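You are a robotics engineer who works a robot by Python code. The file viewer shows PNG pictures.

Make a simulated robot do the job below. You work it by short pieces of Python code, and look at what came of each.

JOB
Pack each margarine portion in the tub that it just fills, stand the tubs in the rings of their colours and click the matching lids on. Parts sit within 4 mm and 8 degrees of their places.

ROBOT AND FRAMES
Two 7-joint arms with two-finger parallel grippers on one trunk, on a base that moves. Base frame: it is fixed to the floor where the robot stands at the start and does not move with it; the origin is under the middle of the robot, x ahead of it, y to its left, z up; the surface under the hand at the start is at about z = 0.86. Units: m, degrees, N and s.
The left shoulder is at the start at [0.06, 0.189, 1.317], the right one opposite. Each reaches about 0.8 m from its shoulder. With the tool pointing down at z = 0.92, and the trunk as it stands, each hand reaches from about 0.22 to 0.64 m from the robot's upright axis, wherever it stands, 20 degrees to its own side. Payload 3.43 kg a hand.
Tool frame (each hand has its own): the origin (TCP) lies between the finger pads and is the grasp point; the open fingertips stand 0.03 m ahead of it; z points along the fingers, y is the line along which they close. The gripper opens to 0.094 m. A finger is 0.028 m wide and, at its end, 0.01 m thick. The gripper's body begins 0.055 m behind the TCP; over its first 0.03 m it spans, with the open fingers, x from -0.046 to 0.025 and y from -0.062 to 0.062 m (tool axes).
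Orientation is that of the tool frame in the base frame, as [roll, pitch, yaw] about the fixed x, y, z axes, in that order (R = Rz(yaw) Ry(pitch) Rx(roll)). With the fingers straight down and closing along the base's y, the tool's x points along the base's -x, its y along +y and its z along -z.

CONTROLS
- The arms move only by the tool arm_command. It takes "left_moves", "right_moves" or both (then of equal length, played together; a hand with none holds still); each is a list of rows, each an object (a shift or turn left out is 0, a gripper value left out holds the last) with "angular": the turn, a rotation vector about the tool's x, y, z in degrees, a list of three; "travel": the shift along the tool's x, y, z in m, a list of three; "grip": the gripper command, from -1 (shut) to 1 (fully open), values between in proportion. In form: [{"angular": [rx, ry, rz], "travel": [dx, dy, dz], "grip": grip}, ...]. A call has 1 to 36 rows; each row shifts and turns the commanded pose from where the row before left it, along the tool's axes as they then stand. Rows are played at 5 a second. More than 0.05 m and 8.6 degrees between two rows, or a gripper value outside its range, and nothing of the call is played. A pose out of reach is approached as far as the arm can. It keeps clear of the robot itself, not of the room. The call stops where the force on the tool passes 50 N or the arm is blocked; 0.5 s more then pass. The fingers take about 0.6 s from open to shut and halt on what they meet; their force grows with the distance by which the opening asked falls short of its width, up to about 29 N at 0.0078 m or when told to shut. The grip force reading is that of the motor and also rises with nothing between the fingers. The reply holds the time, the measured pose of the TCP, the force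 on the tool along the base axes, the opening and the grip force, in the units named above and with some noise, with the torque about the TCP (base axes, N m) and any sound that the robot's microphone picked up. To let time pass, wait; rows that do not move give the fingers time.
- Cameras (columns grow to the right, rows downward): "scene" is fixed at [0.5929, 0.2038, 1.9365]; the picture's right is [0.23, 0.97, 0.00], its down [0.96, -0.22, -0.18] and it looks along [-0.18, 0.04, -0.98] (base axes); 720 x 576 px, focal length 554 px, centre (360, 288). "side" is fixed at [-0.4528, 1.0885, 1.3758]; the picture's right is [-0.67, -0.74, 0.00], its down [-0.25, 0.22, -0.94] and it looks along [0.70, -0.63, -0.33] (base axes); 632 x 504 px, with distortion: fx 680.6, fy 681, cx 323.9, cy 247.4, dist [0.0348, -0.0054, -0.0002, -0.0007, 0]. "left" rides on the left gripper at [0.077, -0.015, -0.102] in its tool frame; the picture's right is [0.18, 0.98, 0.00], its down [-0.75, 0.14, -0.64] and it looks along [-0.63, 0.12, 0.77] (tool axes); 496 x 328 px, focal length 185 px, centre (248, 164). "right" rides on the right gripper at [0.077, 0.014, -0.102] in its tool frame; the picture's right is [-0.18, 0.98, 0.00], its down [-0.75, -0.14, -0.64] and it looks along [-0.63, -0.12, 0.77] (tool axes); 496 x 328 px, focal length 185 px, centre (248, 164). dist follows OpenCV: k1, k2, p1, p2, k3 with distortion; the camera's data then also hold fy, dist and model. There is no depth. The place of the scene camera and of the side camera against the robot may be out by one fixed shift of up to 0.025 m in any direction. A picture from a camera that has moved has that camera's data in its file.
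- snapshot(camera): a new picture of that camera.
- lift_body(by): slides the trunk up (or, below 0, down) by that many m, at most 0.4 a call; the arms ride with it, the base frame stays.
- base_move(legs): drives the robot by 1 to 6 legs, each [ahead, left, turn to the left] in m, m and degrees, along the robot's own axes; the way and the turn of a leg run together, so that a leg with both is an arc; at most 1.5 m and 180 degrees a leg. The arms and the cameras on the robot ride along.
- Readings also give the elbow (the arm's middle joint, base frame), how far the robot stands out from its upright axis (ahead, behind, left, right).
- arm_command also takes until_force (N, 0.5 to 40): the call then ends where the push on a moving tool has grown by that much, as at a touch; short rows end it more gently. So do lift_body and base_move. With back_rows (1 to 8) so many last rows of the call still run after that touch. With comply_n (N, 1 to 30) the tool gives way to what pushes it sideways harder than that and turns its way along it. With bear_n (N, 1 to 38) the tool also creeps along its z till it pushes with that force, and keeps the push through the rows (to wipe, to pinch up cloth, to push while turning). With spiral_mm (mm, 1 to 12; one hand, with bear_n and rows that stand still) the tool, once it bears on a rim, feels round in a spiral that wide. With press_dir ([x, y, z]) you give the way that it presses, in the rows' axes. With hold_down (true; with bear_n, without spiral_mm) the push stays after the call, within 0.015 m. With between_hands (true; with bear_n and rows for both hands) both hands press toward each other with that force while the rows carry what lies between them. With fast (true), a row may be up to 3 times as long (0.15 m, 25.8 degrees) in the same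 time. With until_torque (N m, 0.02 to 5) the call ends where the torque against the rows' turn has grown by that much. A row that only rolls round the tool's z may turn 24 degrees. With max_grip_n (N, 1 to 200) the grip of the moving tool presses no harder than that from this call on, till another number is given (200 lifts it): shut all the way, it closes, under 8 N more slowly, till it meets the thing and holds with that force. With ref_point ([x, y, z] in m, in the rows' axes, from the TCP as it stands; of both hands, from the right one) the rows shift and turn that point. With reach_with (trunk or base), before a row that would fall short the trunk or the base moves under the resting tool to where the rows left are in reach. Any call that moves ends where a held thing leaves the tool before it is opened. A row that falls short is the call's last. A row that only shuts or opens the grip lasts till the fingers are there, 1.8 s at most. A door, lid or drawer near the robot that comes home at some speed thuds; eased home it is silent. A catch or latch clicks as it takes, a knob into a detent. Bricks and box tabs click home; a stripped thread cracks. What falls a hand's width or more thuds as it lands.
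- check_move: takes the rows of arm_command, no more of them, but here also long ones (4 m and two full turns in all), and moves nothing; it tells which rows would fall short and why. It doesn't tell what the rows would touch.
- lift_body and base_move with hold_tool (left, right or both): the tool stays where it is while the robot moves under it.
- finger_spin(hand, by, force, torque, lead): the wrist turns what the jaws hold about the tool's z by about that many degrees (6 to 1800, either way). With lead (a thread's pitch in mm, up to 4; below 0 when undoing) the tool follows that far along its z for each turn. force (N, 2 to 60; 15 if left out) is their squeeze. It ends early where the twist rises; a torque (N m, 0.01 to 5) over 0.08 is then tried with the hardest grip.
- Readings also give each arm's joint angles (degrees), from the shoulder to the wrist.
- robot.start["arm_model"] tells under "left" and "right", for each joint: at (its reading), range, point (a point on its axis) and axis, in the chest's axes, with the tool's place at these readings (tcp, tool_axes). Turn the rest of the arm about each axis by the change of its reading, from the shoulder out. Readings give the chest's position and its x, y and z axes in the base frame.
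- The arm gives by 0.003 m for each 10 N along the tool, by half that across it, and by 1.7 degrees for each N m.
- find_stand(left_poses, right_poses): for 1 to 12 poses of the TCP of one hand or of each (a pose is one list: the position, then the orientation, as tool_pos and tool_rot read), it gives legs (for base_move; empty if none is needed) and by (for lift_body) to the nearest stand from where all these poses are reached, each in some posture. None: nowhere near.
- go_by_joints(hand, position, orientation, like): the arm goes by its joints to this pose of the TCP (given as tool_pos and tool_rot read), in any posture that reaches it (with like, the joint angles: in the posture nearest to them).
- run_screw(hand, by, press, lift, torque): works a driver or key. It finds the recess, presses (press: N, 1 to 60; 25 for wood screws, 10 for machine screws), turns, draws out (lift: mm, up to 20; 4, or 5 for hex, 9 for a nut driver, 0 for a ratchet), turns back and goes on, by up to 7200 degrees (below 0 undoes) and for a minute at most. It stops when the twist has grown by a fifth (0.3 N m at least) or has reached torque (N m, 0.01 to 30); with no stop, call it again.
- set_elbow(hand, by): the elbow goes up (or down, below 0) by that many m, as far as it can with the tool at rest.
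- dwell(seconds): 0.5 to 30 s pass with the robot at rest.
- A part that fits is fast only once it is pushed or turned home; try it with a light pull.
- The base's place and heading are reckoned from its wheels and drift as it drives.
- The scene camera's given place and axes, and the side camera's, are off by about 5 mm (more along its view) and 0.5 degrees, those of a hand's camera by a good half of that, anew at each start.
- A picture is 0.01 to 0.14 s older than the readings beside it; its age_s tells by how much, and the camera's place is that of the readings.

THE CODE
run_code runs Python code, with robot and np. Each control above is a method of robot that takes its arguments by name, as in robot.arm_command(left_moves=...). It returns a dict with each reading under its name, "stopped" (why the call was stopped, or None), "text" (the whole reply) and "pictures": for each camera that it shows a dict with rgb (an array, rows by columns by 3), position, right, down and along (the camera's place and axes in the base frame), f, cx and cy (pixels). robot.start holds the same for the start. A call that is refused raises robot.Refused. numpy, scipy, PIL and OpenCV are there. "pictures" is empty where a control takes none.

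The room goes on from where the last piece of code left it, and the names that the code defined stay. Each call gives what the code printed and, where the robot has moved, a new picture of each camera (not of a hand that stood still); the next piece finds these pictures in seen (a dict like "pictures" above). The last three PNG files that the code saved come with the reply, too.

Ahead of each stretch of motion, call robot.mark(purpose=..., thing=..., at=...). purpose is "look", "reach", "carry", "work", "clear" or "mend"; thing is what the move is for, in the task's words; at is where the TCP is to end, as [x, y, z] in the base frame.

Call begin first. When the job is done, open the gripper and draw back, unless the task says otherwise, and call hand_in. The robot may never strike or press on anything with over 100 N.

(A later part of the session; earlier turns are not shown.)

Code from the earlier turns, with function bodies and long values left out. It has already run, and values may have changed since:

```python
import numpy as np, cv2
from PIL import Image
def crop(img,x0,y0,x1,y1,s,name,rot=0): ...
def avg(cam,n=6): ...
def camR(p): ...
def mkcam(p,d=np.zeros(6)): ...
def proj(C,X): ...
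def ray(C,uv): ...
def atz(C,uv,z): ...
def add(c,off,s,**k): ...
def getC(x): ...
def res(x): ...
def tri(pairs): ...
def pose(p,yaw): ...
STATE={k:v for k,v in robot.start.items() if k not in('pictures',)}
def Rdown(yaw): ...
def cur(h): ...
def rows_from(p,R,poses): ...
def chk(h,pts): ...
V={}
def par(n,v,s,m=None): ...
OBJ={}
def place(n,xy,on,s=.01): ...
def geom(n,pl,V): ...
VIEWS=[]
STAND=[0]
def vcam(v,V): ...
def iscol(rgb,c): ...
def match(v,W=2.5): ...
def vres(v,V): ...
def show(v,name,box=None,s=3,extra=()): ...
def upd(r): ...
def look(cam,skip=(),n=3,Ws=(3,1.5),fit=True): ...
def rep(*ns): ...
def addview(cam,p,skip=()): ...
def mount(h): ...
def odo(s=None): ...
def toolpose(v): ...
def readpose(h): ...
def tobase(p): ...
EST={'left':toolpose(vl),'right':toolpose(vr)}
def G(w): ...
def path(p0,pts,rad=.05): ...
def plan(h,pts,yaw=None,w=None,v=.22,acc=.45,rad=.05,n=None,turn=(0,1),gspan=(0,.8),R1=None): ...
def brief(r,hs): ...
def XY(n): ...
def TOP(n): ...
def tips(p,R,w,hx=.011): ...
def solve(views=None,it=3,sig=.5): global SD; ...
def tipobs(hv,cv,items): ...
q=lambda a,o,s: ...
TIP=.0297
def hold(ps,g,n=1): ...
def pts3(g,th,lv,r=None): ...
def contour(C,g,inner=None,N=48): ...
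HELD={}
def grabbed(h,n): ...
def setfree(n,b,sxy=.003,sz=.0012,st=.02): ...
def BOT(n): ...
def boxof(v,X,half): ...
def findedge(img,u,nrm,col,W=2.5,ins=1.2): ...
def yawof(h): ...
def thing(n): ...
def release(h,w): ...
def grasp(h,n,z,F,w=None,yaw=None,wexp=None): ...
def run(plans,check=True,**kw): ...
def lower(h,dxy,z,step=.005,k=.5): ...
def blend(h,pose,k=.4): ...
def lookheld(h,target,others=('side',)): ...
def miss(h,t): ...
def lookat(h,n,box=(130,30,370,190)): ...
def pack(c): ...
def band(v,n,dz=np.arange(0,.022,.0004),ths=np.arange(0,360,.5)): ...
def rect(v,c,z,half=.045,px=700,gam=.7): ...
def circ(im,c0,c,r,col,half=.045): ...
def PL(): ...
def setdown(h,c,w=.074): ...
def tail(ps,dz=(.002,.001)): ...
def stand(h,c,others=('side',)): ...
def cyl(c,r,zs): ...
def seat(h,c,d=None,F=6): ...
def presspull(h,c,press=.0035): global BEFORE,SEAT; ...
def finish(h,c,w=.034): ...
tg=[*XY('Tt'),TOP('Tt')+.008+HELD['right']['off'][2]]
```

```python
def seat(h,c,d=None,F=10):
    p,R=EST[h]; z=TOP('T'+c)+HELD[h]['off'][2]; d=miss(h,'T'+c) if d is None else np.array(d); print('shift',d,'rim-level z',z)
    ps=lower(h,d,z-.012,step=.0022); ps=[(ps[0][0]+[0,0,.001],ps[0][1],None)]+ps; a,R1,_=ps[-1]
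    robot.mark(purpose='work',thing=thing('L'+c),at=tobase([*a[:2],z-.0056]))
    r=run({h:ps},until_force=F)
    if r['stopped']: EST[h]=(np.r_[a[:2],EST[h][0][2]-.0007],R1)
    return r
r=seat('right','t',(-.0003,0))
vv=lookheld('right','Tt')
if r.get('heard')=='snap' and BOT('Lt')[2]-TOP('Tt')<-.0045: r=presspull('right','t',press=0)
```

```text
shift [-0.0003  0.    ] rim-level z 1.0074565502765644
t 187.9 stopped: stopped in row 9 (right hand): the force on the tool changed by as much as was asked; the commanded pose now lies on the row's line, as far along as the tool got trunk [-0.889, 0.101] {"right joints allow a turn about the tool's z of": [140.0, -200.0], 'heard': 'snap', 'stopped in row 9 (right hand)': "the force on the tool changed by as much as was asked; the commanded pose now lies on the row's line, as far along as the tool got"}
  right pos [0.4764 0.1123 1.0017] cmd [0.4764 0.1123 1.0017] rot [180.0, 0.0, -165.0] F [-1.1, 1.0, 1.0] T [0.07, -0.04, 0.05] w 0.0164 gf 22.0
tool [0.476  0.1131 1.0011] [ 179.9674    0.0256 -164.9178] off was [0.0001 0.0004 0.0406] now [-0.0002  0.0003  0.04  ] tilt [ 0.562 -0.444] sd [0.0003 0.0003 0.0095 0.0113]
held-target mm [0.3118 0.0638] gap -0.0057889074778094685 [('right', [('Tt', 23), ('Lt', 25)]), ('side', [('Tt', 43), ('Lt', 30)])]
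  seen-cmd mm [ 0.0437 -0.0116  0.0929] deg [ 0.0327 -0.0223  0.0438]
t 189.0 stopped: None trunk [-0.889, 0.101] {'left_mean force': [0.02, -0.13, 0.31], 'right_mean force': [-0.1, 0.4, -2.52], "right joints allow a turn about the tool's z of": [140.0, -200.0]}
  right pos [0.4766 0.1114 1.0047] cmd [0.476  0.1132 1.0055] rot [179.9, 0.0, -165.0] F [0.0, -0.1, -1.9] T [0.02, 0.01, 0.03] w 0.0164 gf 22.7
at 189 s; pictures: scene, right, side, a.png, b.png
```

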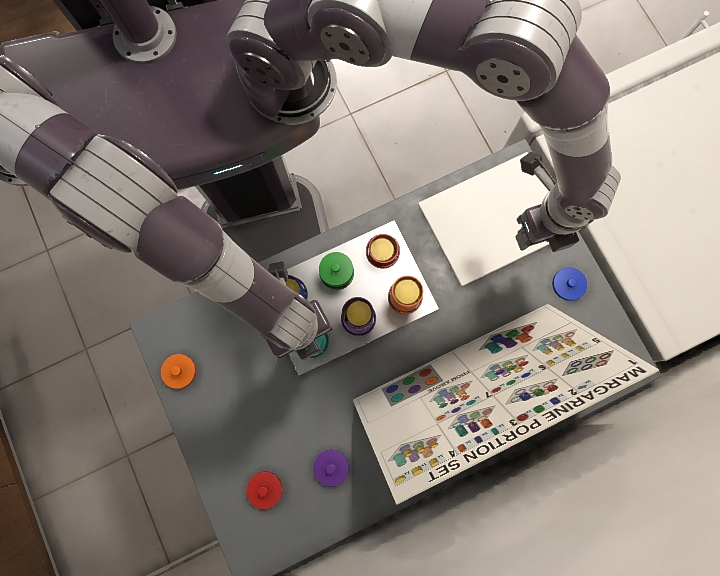

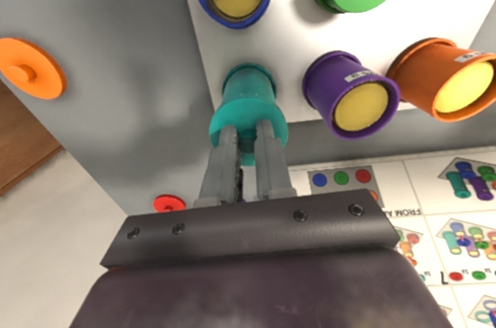

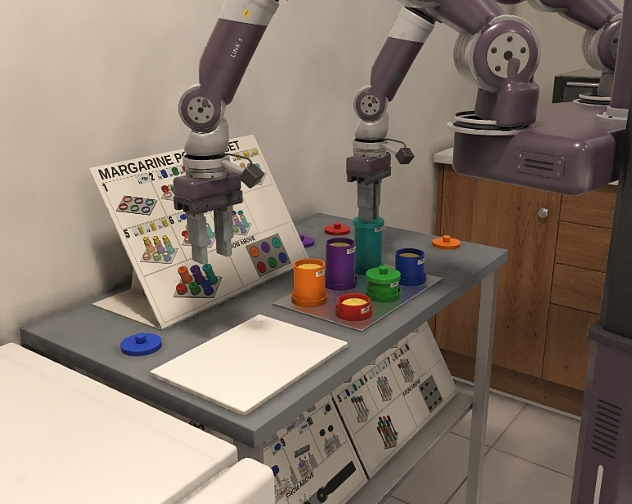

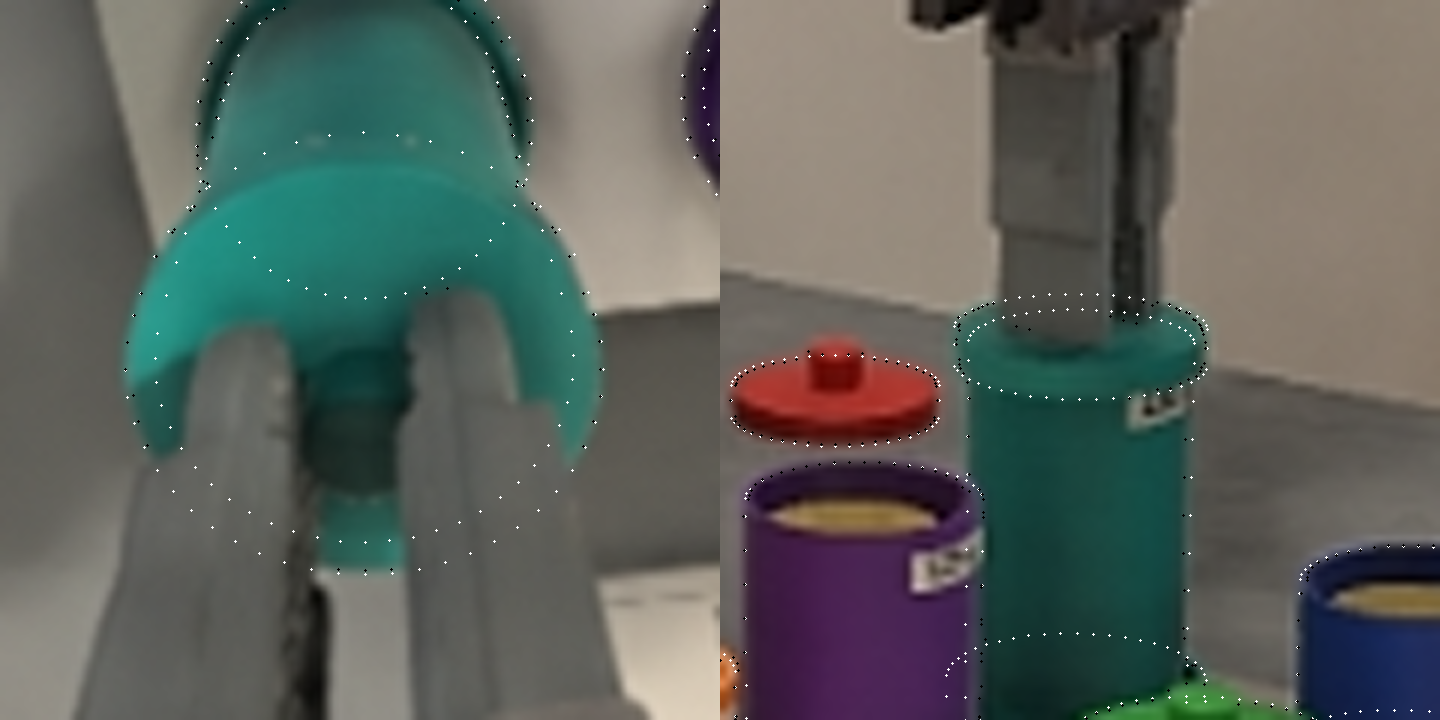

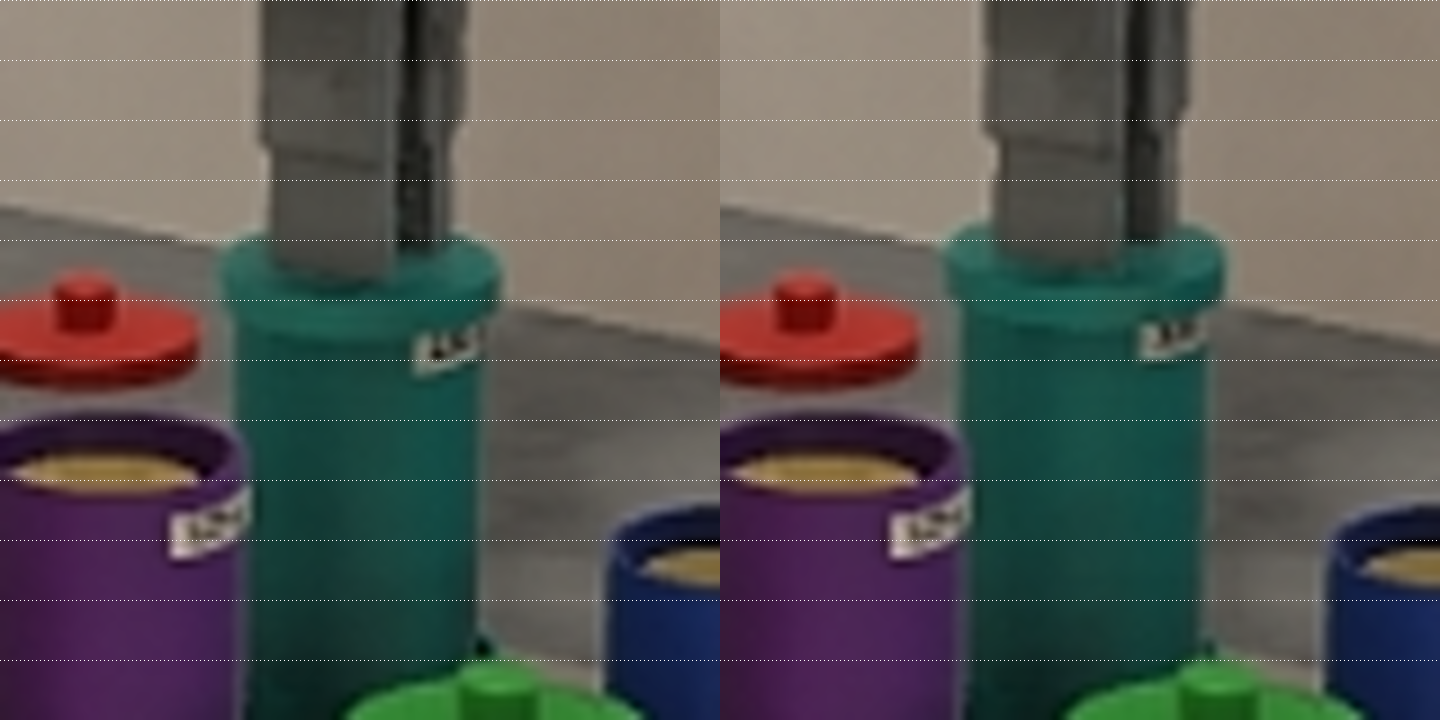

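```python
blend('right',readpose('right'),.3); HELD['right']['off'][0]+=.0007
finish('right','t')
A0=np.array([.0885,.002]); print(STATE['robot x, y, heading'],STATE['chest position'])
def toA(q,B):
    a=np.radians(B[2]); Rm=np.array([[np.cos(a),np.sin(a)],[-np.sin(a),np.cos(a)]]); xy=Rm@(np.array(q[:2])-B[:2])+A0-[.003,0]
    return [xy[0],xy[1],q[2],q[3]-B[2]]
for B in [np.array([.11,.10,12.])]:
    print(B)
    for h,qs in [('right',[[*XY('Lr'),1.03,15],[*XY('Lr'),.899,15],[.66,0,1.04,20],[*XY('Rr'),1.03,45],[*XY('Rr'),.92,45]]),
                 ('right',[[*XY('Lp'),1.03,12],[*XY('Lp'),.899,12],[.66,.08,1.04,12],[*XY('Rp'),1.04,25],[*XY('Rp'),.98,25]]),
                 ('right',[[*XY('Lo'),1.03,20],[*XY('Lo'),.899,20],[*XY('Lo'),1.04,20],[*XY('Ro'),1.04,30],[*XY('Ro'),.965,30]]),
                 ('left',[[*XY('Lb'),1.0,20],[*XY('Lb'),.899,20]])]:
        p=cur(h)[0]; print(h,chk(h,[[p[0],p[1],1.05,yawof(h)]]+[toA(q,B) for q in qs]))
    print(toA([*XY('Lr'),1.03,15],B),toA([*XY('Rb'),1.03,15],B))
```

```text
seen-cmd mm [ 0.5955 -1.7835 -0.8372] deg [ 0.078   0.0289 -0.    ]
shift [-0.0002  0.0009 -0.0048]
t 189.8 stopped: None trunk [-0.889, 0.101] {"right joints allow a turn about the tool's z of": [140.0, -200.0]}
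  right pos [0.4757 0.1123 1.0032] cmd [0.476  0.1135 1.0004] rot [-180.0, 0.1, -165.0] F [-0.2, -0.9, 2.8] T [-0.08, -0.01, 0.0] w 0.0164 gf 21.6
t 190.4 stopped: None trunk [-0.889, 0.101] {'left_mean force': [0.12, -0.18, -0.31], 'right_mean force': [0.15, 0.1, 2.11], "right joints allow a turn about the tool's z of": [140.0, -200.0]}
  right pos [0.4756 0.1127 1.0028] cmd [0.476  0.1135 1.0004] rot [-179.9, 0.0, -165.0] F [1.0, -0.7, 2.8] T [0.0, -0.04, -0.01] w 0.0341 gf 0.1
[0.0853, 0.002, 0.3] [0.0827, 0.0013, 1.3168]
[ 0.11  0.1  12.  ]
right every row is in reach
right every row is in reach
right every row is in reach
left every row is in reach
[np.float64(0.6567471783241708), np.float64(-0.25354079754108694), 1.03, np.float64(3.0)] [np.float64(0.3462326851155175), np.float64(-0.06000864592768935), 1.03, np.float64(3.0)]
at 190 s; pictures: scene, right, side
```

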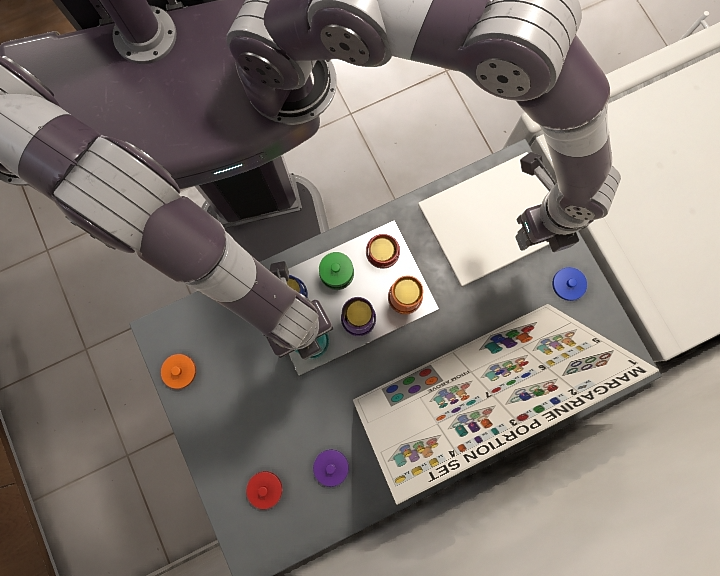

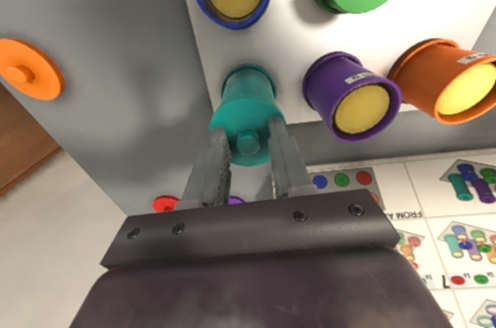

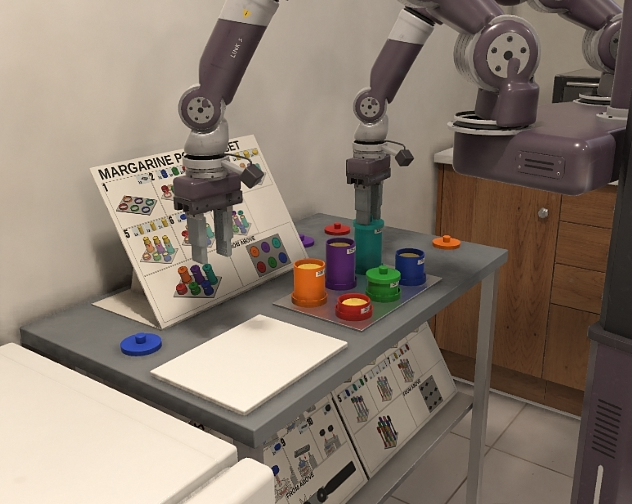

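```python
tg=[*XY('Lo'),.879+TIP+.010]
robot.mark(purpose='reach',thing=thing('Lo'),at=tobase([*XY('Lo'),TOP('Lo')+TIP+.001]))
r=run({'right':tail(plan('right',[[*EST['right'][0][:2],1.04],[.475,.02,1.03],[*XY('Lo'),.97],tg],yaw=15,rad=[.02,.04,.035]))})
vr=lookat('right','Lo')
vs=look('side',Ws=(2,1.5)); vc=look('scene',Ws=(2,1.5)); print('teal lid off',(XY('Lt')[:2]-XY('Rt'))*1000,BOT('Lt'))
```

```text
t 193.3 stopped: None trunk [-0.889, 0.101] {"right joints allow a turn about the tool's z of": [340.0, -320.0]}
  right pos [ 0.4703 -0.1445  0.9169] cmd [ 0.4722 -0.146   0.9157] rot [-179.9, -0.1, -165.0] F [1.3, 0.0, 0.4] T [0.0, -0.02, 0.0] w 0.0341 gf 0.0
right view 91 n 51 med 0.129 [-0.0001  0.0002 -0.0001 -0.0003  0.0002 -0.0003]
  seen-cmd mm [-1.9954  1.2784  1.4499] deg [-0.116  -0.0211  0.0688]
Lo [ 0.4722 -0.1459] 0.8682726644247583 est [ 0.4714 -0.1454  0.9163]
side view 92 n 590 med 0.185 None
scene view 93 n 670 med 0.244 None
teal lid off [-0.3803 -0.2529] [0.4751 0.1134 0.9612]
at 193 s; pictures: scene, right, side, a.png
```

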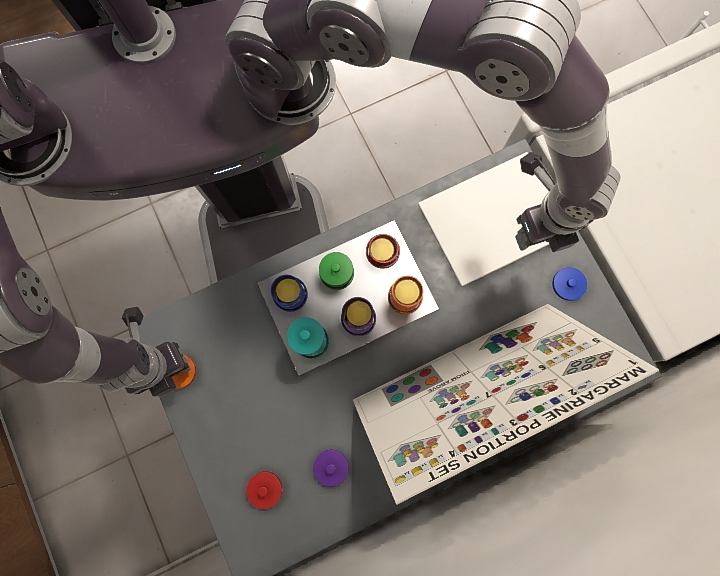

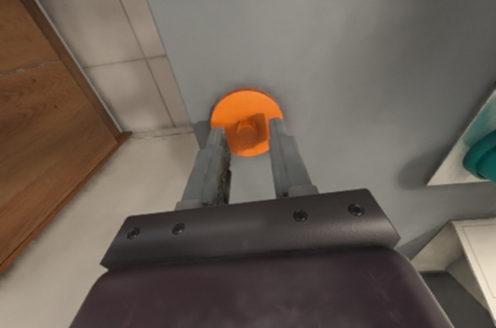

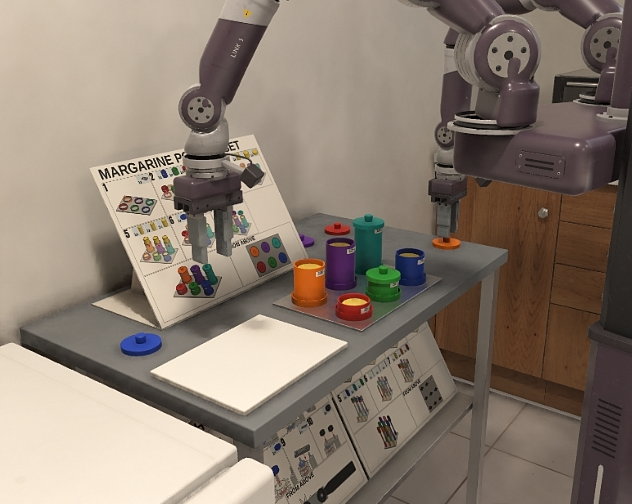

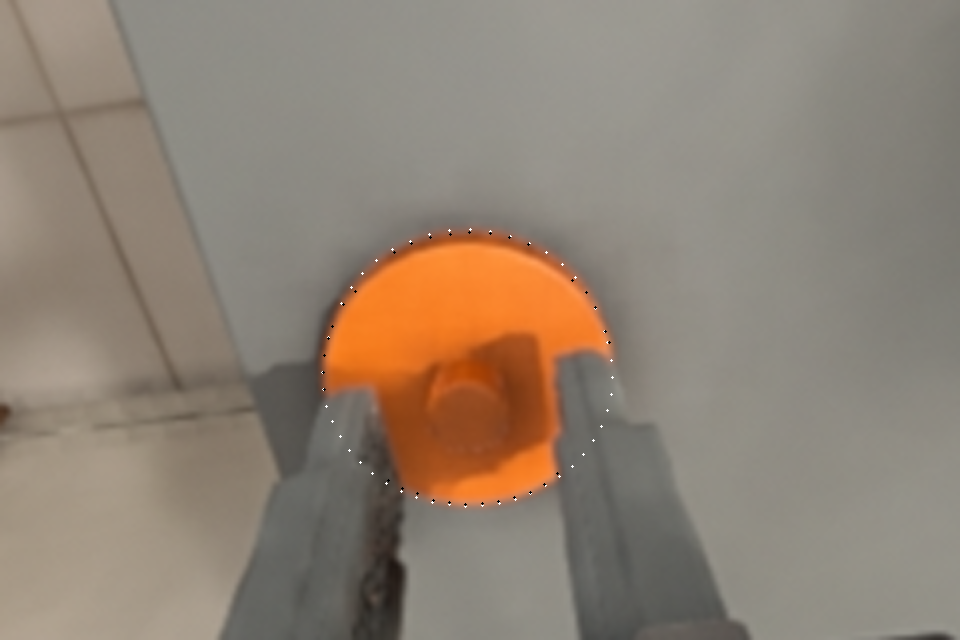

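```python
grasp('right','Lo',TOP('Lo')+TIP+.0015,25,w=.030,yaw=15,wexp=.016)
robot.mark(purpose='carry',thing=thing('Lo'),at=tobase([*XY('To'),TOP('To')+HELD['right']['off'][2]-.005]))
r=run({'right':plan('right',[[*EST['right'][0][:2],.95],[.455,-.09,1.05]],rad=.04)})
Z0,t0_=odo(); old={h:(EST[h],readpose(h)) for h in EST}
r=upd(robot.base_move(legs=[[0.031,0.095,12]])); print(r['text'])
STAND[0]=2; par('odo2',V['odo1'],np.array([.004,.004,.008]))
for h in EST: EST[h]=readpose(h)
vr=look('right',Ws=(5,3,1.5)); vl=look('left',Ws=(4,2,1.5)); rep()
EST['right']=toolpose(vr); EST['left']=toolpose(vl); print(EST['right'][0],yawof('right'),EST['left'][0]); show(vr,'a.png',(0,0,496,230),3)
```

```text
t 195.1 stopped: None trunk [-0.889, 0.101] {"right joints allow a turn about the tool's z of": [340.0, -320.0]}
  right pos [ 0.4739 -0.1464  0.9003] cmd [ 0.4723 -0.1459  0.8995] rot [-180.0, -0.2, -165.2] F [1.1, 0.3, -0.3] T [-0.02, 0.0, -0.01] w 0.016 gf 22.4
t 197.0 stopped: None trunk [-0.889, 0.101] {"right joints allow a turn about the tool's z of": [170.0, -170.0]}
  right pos [ 0.4555 -0.0923  1.0495] cmd [ 0.455 -0.09   1.05 ] rot [-179.9, -0.2, -165.2] F [-0.5, -0.4, 1.5] T [0.03, 0.0, 0.0] w 0.016 gf 22.6
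t: 198.8
left_tool_pos: [0.3111, 0.6853, 1.0413]
left_tool_rot: [-179.9, 0.1, -163.5]
left_ft_force: [1.0, 0.5, 0.2]
left_wrist_torque: [0.0, 0.03, -0.02]
left_width: 0.0367
left_grasp_force: 0.1
left_joint angles: [52.3, 45.4, 18.3, 87.6, 0.3, 28.6, -48.1]
left_elbow: [0.2404, 0.5399, 1.468]
right_tool_pos: [0.4859, 0.0866, 1.0479]
right_tool_rot: [-179.9, -0.2, -153.2]
right_ft_force: [0.1, 0.0, 0.1]
right_wrist_torque: [0.01, 0.01, -0.03]
right_width: 0.016
right_grasp_force: 22.6
right_joint angles: [-17.2, 25.9, 34.6, 105.3, 0.1, 14.3, 2.1]
right_elbow: [0.3998, 0.0376, 1.5092]
trunk travel left (down, up): [-0.889, 0.101]
robot x, y, heading: [0.103, 0.0997, 11.8]
stands out: [0.42, 0.26, 0.586, 0.269]
chest position: [0.1049, 0.0997, 1.3162]
chest axes: [[0.9783, 0.207, -0.0011], [-0.207, 0.9783, -0.0015], [0.0008, 0.0017, 1.0]]
right view 94 n 330 med 0.197 [ 0.0001 -0.0001  0.0001 -0.0002 -0.0018 -0.0011]
left view 95 n 40 med 0.113 [-0.0001  0.0002  0.     -0.0003 -0.0002 -0.0002]
c_left [-0.0004 -0.0004  0.0013  0.0001  0.0012 -0.0016] [0.0002 0.0002 0.0003 0.0005 0.0005 0.0005]
c_right [-0.0005 -0.0024  0.0004 -0.0013  0.0031 -0.0035] [0.0002 0.0002 0.0004 0.0005 0.0004 0.0005]
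zt [0.8589] [0.0003]
odo2 [ 0.0017  0.0026 -0.0003] [0.0008 0.001  0.0017]
[0.4873 0.0886 1.0488] 26.874121537510064 [0.3138 0.6877 1.0399]
at 199 s; pictures: scene, right, left, side, a.png
```

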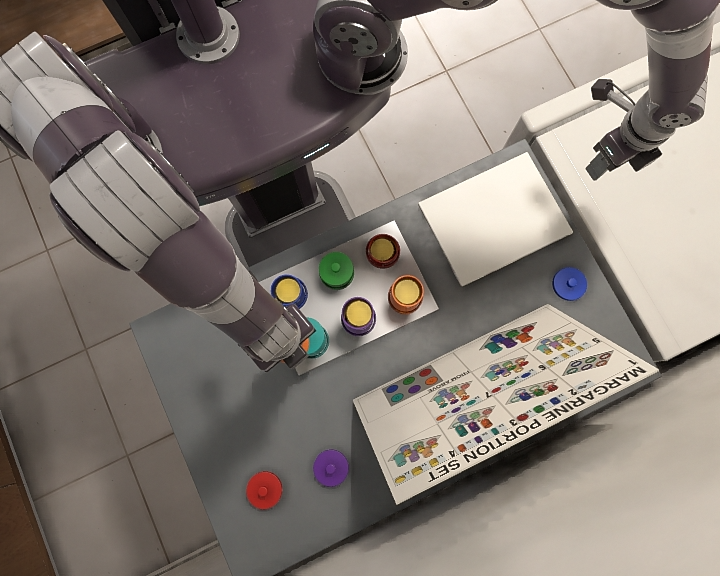

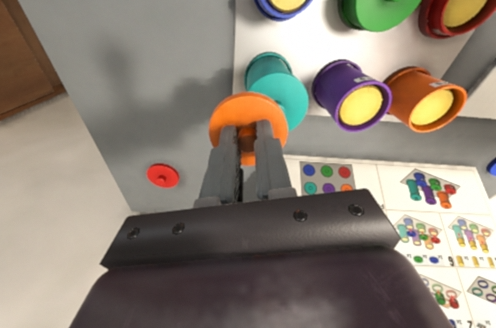

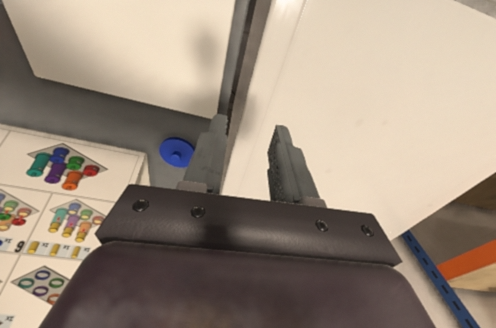

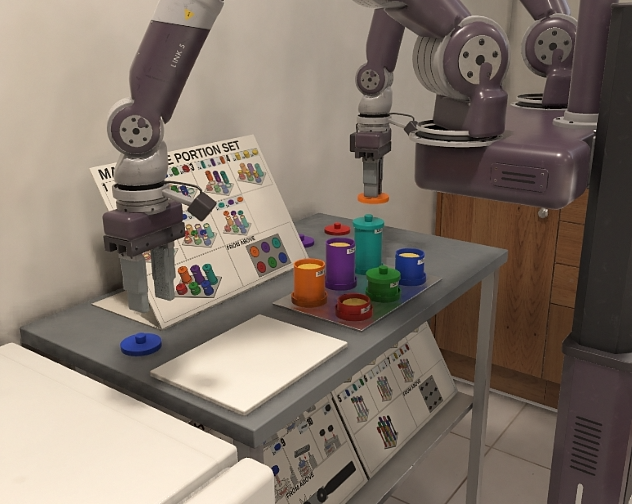

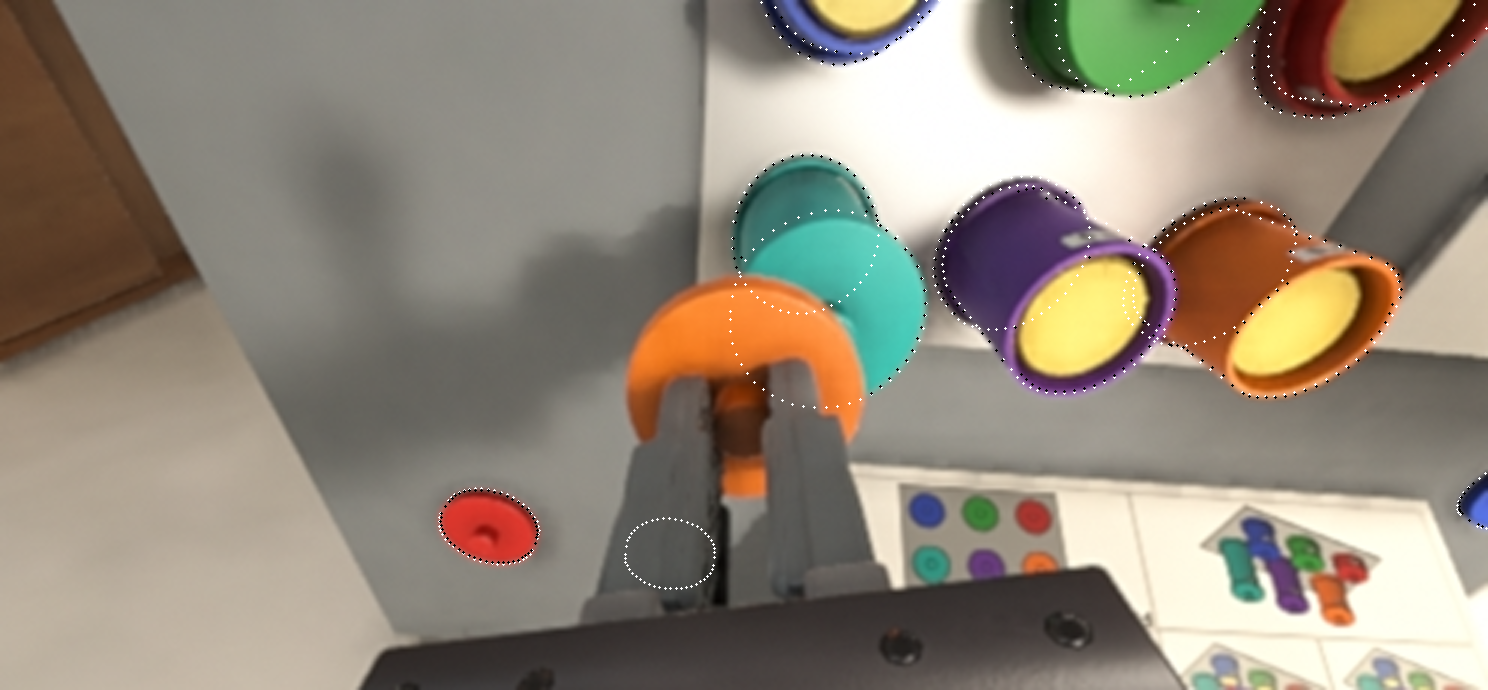

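```python
tg=[*XY('To'),TOP('To')+.008+HELD['right']['off'][2]]
robot.mark(purpose='carry',thing=thing('Lo'),at=tobase([*XY('To'),TOP('To')+HELD['right']['off'][2]-.005]))
r=run({'right':tail(plan('right',[[*XY('To'),1.035],tg],yaw=25,rad=[.045],acc=.3))})
vv=lookheld('right','To')
```

```text
t 201.4 stopped: None trunk [-0.889, 0.101] {"right joints allow a turn about the tool's z of": [130.0, -200.0]}
  right pos [0.4337 0.3086 0.9838] cmd [0.4359 0.3089 0.982 ] rot [179.8, 0.0, -155.0] F [-0.3, 0.1, -0.8] T [0.02, 0.01, 0.01] w 0.016 gf 22.7
tool [0.4353 0.3068 0.9834] [ 179.8342    0.067  -155.055 ] off was [ 0.     -0.      0.0406] now [0.0007 0.0001 0.0403] tilt [0.0728 0.2839] sd [0.0004 0.0003 0.0111 0.0124]
held-target mm [-1.1802 -2.0943] gap 0.006731821031731755 [('right', [('To', 6), ('Lo', 24)]), ('side', [('To', 34), ('Lo', 27)])]
  seen-cmd mm [-0.5345 -2.0542  1.4178] deg [ 0.1785  0.0093 -0.0549]
at 201 s; pictures: scene, right, side, a.png
```

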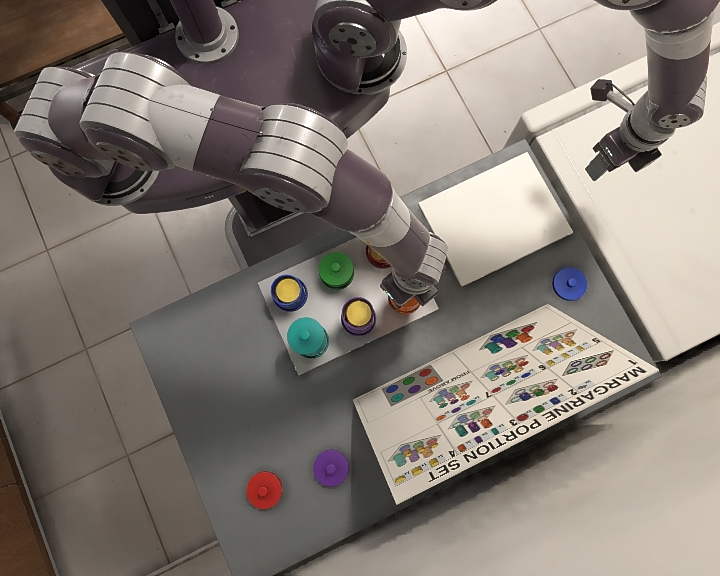

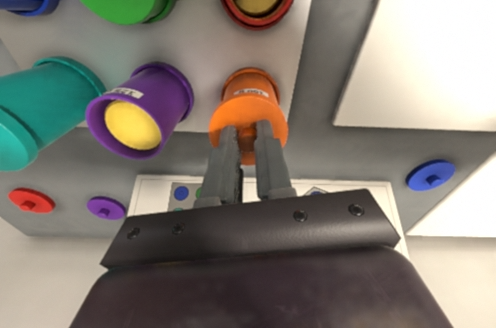

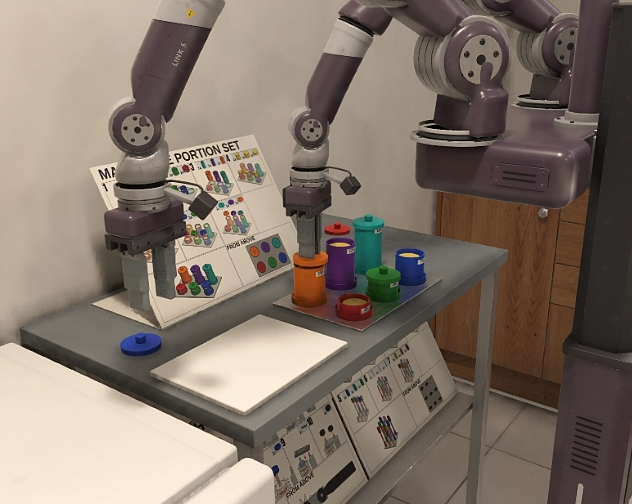

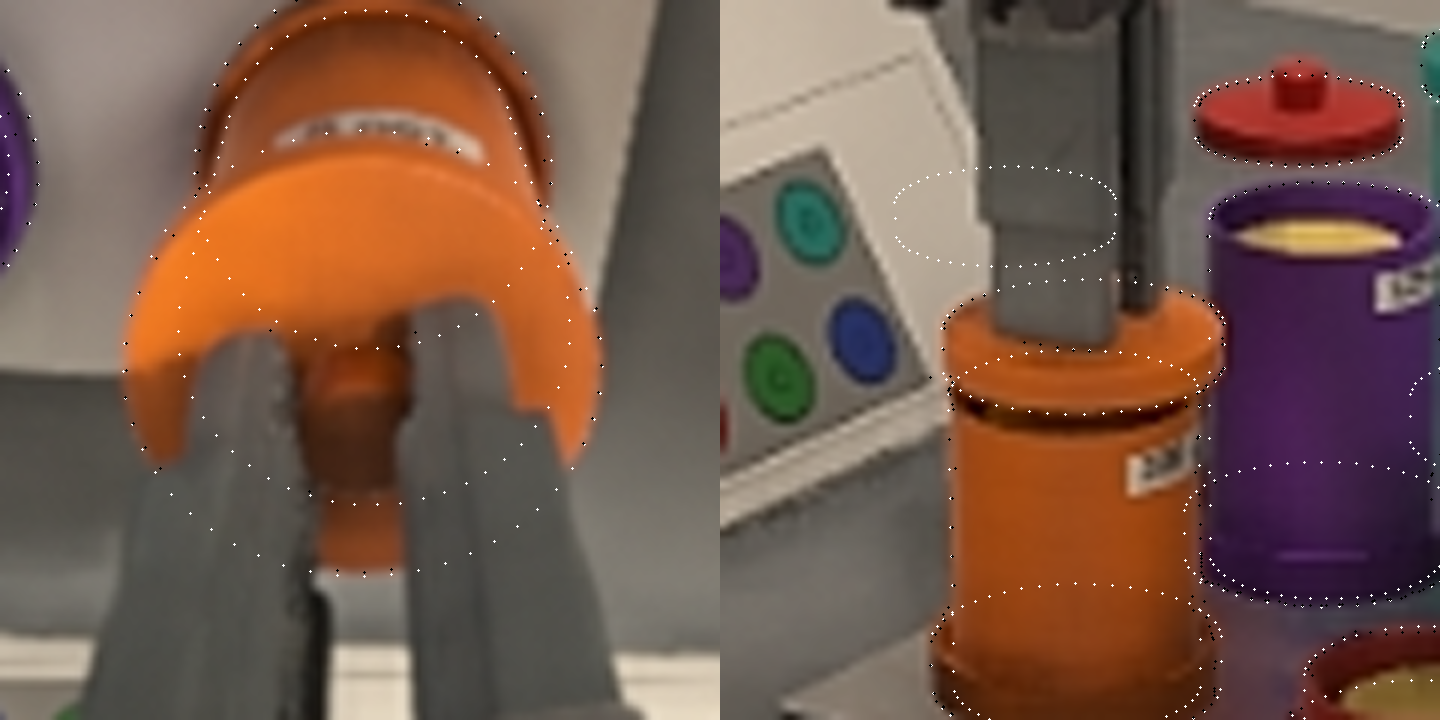

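```python
blend('right',toolpose(vv[0]),.5)
r=seat('right','o')
vv=lookheld('right','To')
if r.get('heard')=='snap' and BOT('Lo')[2]-TOP('To')<-.0045: r=presspull('right','o',press=0)
```

```text
seen-cmd mm [-0.3207 -1.2325  0.8507] deg [ 0.1071  0.0056 -0.0329]
shift [0.001  0.0015] rim-level z 0.9766721665394569
t 204.1 stopped: stopped in row 10 (right hand): the force on the tool changed by as much as was asked; the commanded pose now lies on the row's line, as far along as the tool got trunk [-0.889, 0.101] {"right joints allow a turn about the tool's z of": [130.0, -200.0], 'heard': 'snap', 'stopped in row 10 (right hand)': "the force on the tool changed by as much as was asked; the commanded pose now lies on the row's line, as far along as the tool got"}
  right pos [0.4383 0.3096 0.9711] cmd [0.4383 0.3096 0.9711] rot [179.7, 0.0, -155.1] F [-0.5, 0.7, 0.1] T [0.04, 0.08, -0.03] w 0.016 gf 22.8
tool [0.4382 0.3091 0.971 ] [ 179.7265    0.0037 -155.0847] off was [0.0007 0.0001 0.0403] now [0.0013 0.0003 0.0398] tilt [0.9764 0.2039] sd [0.0004 0.0003 0.0112 0.0111]
held-target mm [1.0273 0.0801] gap -0.005207469283863619 [('right', [('Lo', 24)]), ('side', [('To', 28), ('Lo', 29)])]
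  seen-cmd mm [1.7359 0.0741 0.6433] deg [ 0.187   0.1088 -0.0462]
t 205.1 stopped: None trunk [-0.889, 0.101] {'left_mean force': [0.1, -0.29, 0.28], 'right_mean force': [0.12, 0.34, -2.0], "right joints allow a turn about the tool's z of": [130.0, -200.0]}
  right pos [0.437  0.309  0.9743] cmd [0.4372 0.309  0.9752] rot [179.7, 0.0, -155.0] F [0.3, 1.1, -1.5] T [0.08, -0.01, 0.02] w 0.016 gf 22.9
at 205 s; pictures: scene, right, side, a.png, b.png
```

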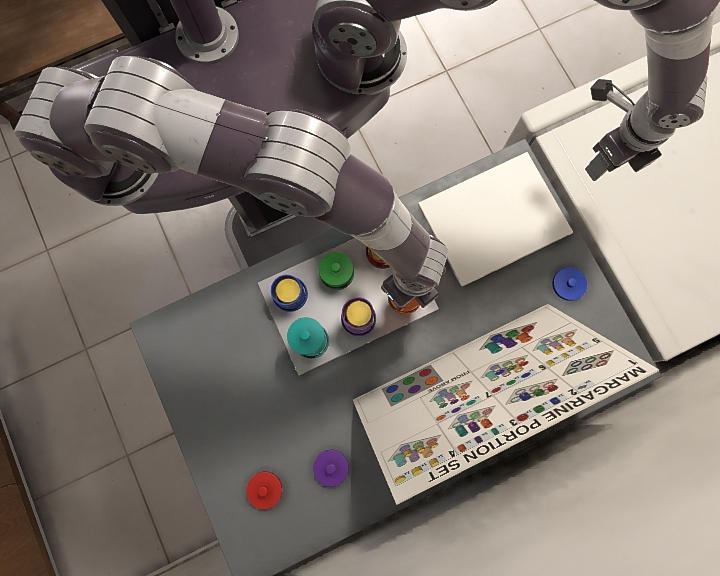

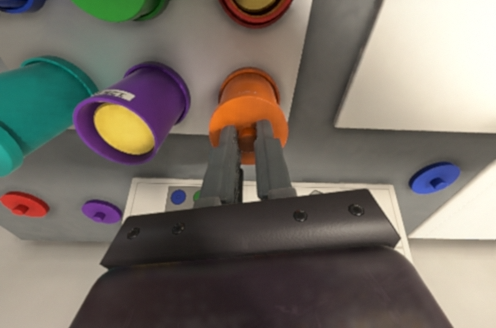

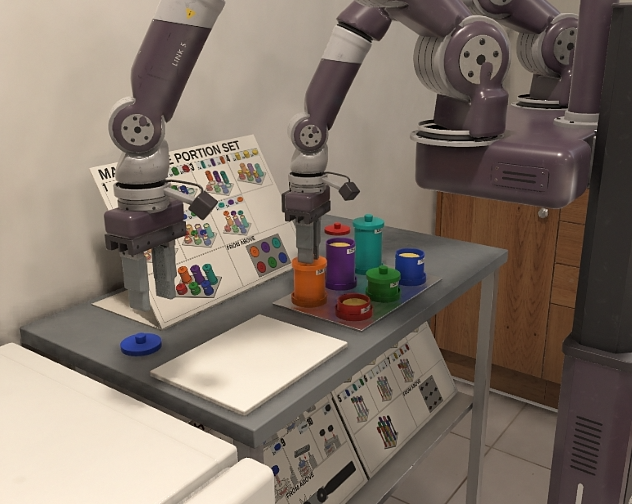

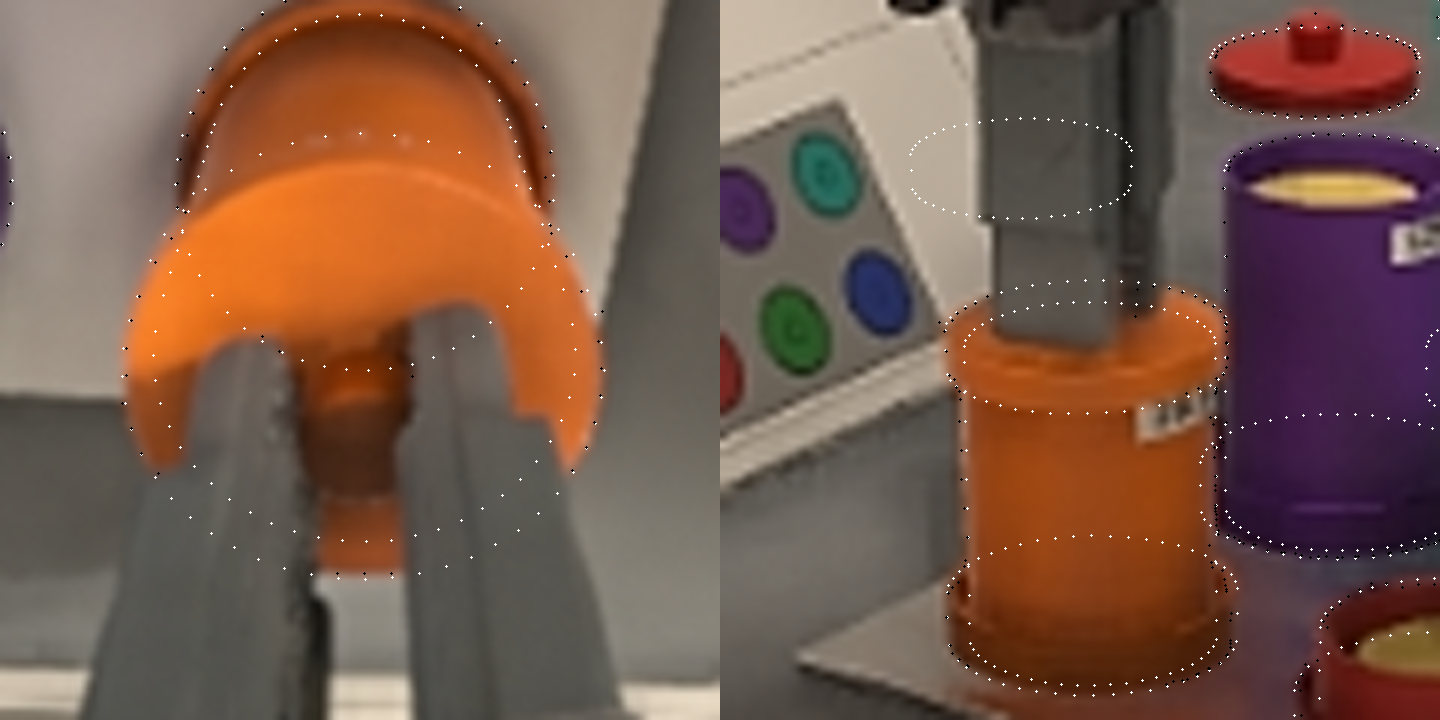

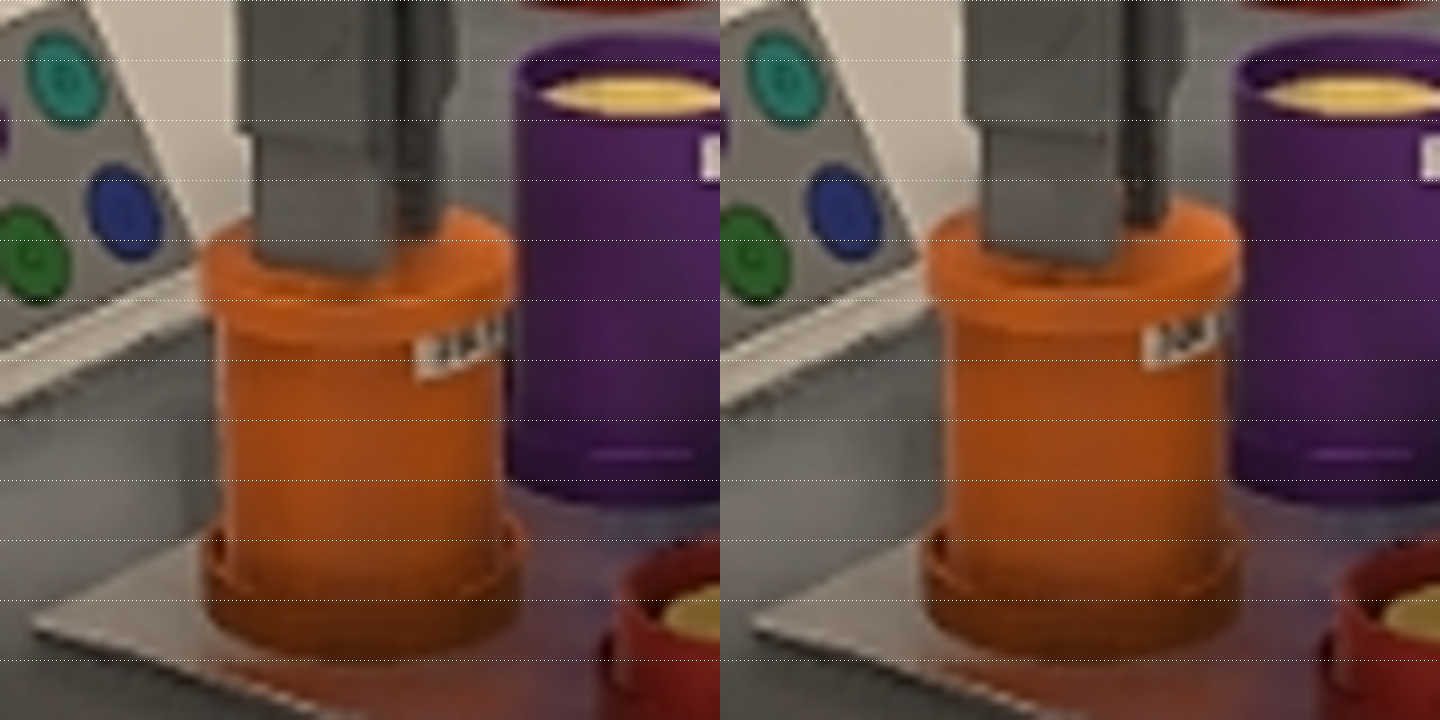

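```python
SEAT[2]+=.0006
finish('right','o')
tg=[*XY('Lr'),.879+TIP+.010]
robot.mark(purpose='reach',thing=thing('Lr'),at=tobase([*XY('Lr'),TOP('Lr')+TIP+.001]))
r=run({'right':tail(plan('right',[[*EST['right'][0][:2],1.035],[.57,.11,1.03],[*XY('Lr'),.975],tg],yaw=15,rad=[.035,.06,.035],turn=(.1,.9)))})
vr=lookat('right','Lr')
```

```text
shift [-0.0004  0.0005 -0.0045]
t 205.9 stopped: None trunk [-0.889, 0.101] {"right joints allow a turn about the tool's z of": [130.0, -200.0]}
  right pos [0.4375 0.3105 0.9708] cmd [0.4368 0.3095 0.9707] rot [-180.0, 0.3, -155.0] F [0.0, 0.3, 1.3] T [-0.05, -0.04, -0.03] w 0.016 gf 22.7
t 206.6 stopped: None trunk [-0.889, 0.101] {'left_mean force': [0.18, -0.06, -0.72], 'right_mean force': [0.17, -0.29, 1.18], "right joints allow a turn about the tool's z of": [130.0, -200.0]}
  right pos [0.4373 0.3109 0.9704] cmd [0.4368 0.3095 0.9707] rot [-179.9, 0.2, -155.0] F [0.4, 0.6, -0.3] T [0.01, 0.04, 0.0] w 0.0341 gf 0.0
t 210.3 stopped: None trunk [-0.889, 0.101] {"right joints allow a turn about the tool's z of": [180.0, -160.0]}
  right pos [ 0.7248 -0.0306  0.9171] cmd [ 0.722  -0.0311  0.9157] rot [179.9, -0.3, -164.8] F [-0.1, 0.9, 0.5] T [0.04, 0.02, -0.01] w 0.0341 gf 0.2
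right view 100 n 86 med 0.163 [-0.0006 -0.0003 -0.0002  0.0005  0.0001 -0.0003]
  seen-cmd mm [1.4743 0.0057 1.4903] deg [-0.0211  0.1957  0.2068]
Lr [ 0.722  -0.0311] 0.8682866765303804 est [ 0.7226 -0.0311  0.9163]
at 210 s; pictures: scene, right, side, a.png
```

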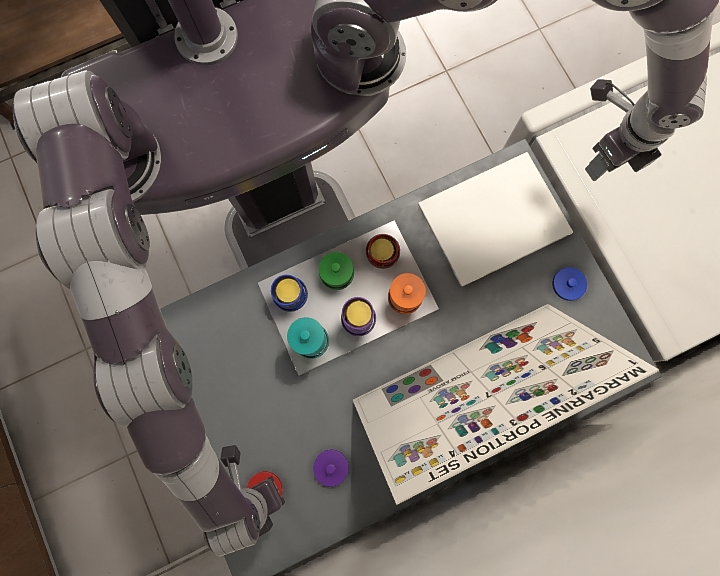

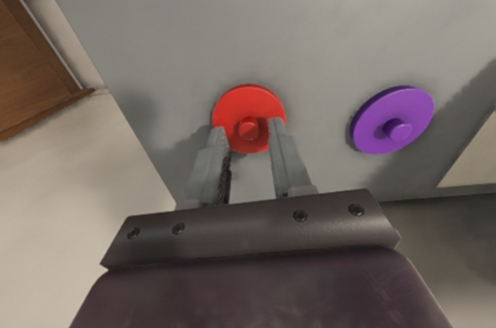

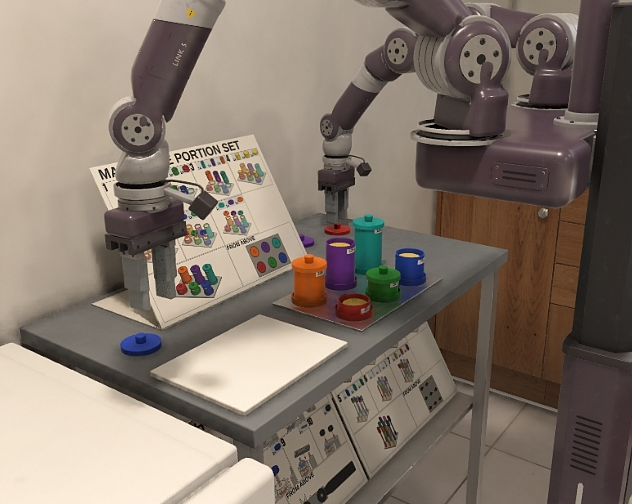

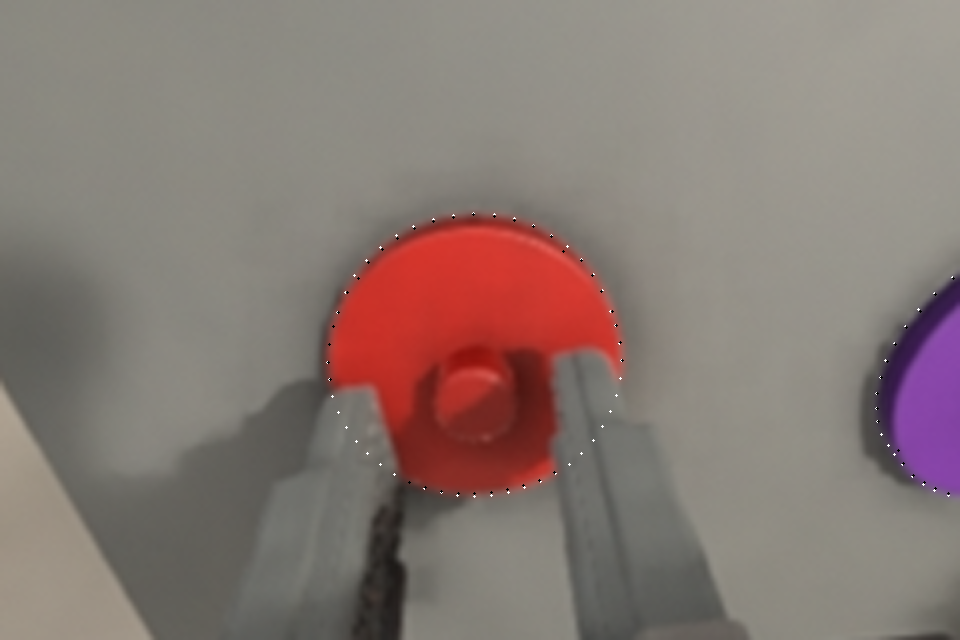

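```python
vs=look('side',Ws=(2,1.5)); vc=look('scene',Ws=(2,1.5)); print('orange lid off',(XY('Lo')[:2]-XY('Ro'))*1000,BOT('Lo'))
grasp('right','Lr',TOP('Lr')+TIP+.0015,25,w=.030,yaw=15,wexp=.016)
tg=[*XY('Tr'),TOP('Tr')+.008+HELD['right']['off'][2]]
robot.mark(purpose='carry',thing=thing('Lr'),at=tobase([*XY('Tr'),TOP('Tr')+HELD['right']['off'][2]-.005]))
r=run({'right':tail(plan('right',[[*EST['right'][0][:2],.96],[.61,.06,1.05],[.46,.187,1.045],[*XY('Tr'),1.015],tg],yaw=42,rad=[.045,.06,.06,.04],acc=.3,turn=(.1,.85)))})
vv=lookheld('right','Tr')
```

```text
side view 101 n 528 med 0.161 None
scene view 102 n 594 med 0.201 None
orange lid off [ 0.1131 -0.4539] [0.4356 0.3089 0.9309]
t 212.3 stopped: None trunk [-0.889, 0.101] {"right joints allow a turn about the tool's z of": [180.0, -160.0]}
  right pos [ 0.7223 -0.0294  0.9007] cmd [ 0.722  -0.031   0.8995] rot [179.8, 0.1, -164.9] F [-0.4, 0.4, 0.8] T [0.02, 0.02, -0.01] w 0.016 gf 23.1
t 216.9 stopped: None trunk [-0.889, 0.101] {"right joints allow a turn about the tool's z of": [140.0, -200.0]}
  right pos [0.3366 0.29   0.9361] cmd [0.337  0.2891 0.9364] rot [179.9, 0.2, -138.0] F [0.1, 0.6, 0.7] T [0.04, 0.0, 0.0] w 0.016 gf 23.0
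tool [0.337  0.289  0.9357] [ 179.8182    0.1675 -138.0373] off was [ 0.     -0.      0.0406] now [0.0011 0.     0.0407] tilt [0.0806 0.3336] sd [0.0003 0.0003 0.011  0.0117]
held-target mm [-0.7964 -0.6814] gap 0.0041520993364164704 [('right', [('Lr', 27)]), ('side', [('Tr', 19), ('Lr', 27)])]
  seen-cmd mm [ 0.0414 -0.1128 -0.7384] deg [ 0.2472 -0.0029 -0.037 ]
at 217 s; pictures: scene, right, side, a.png
```

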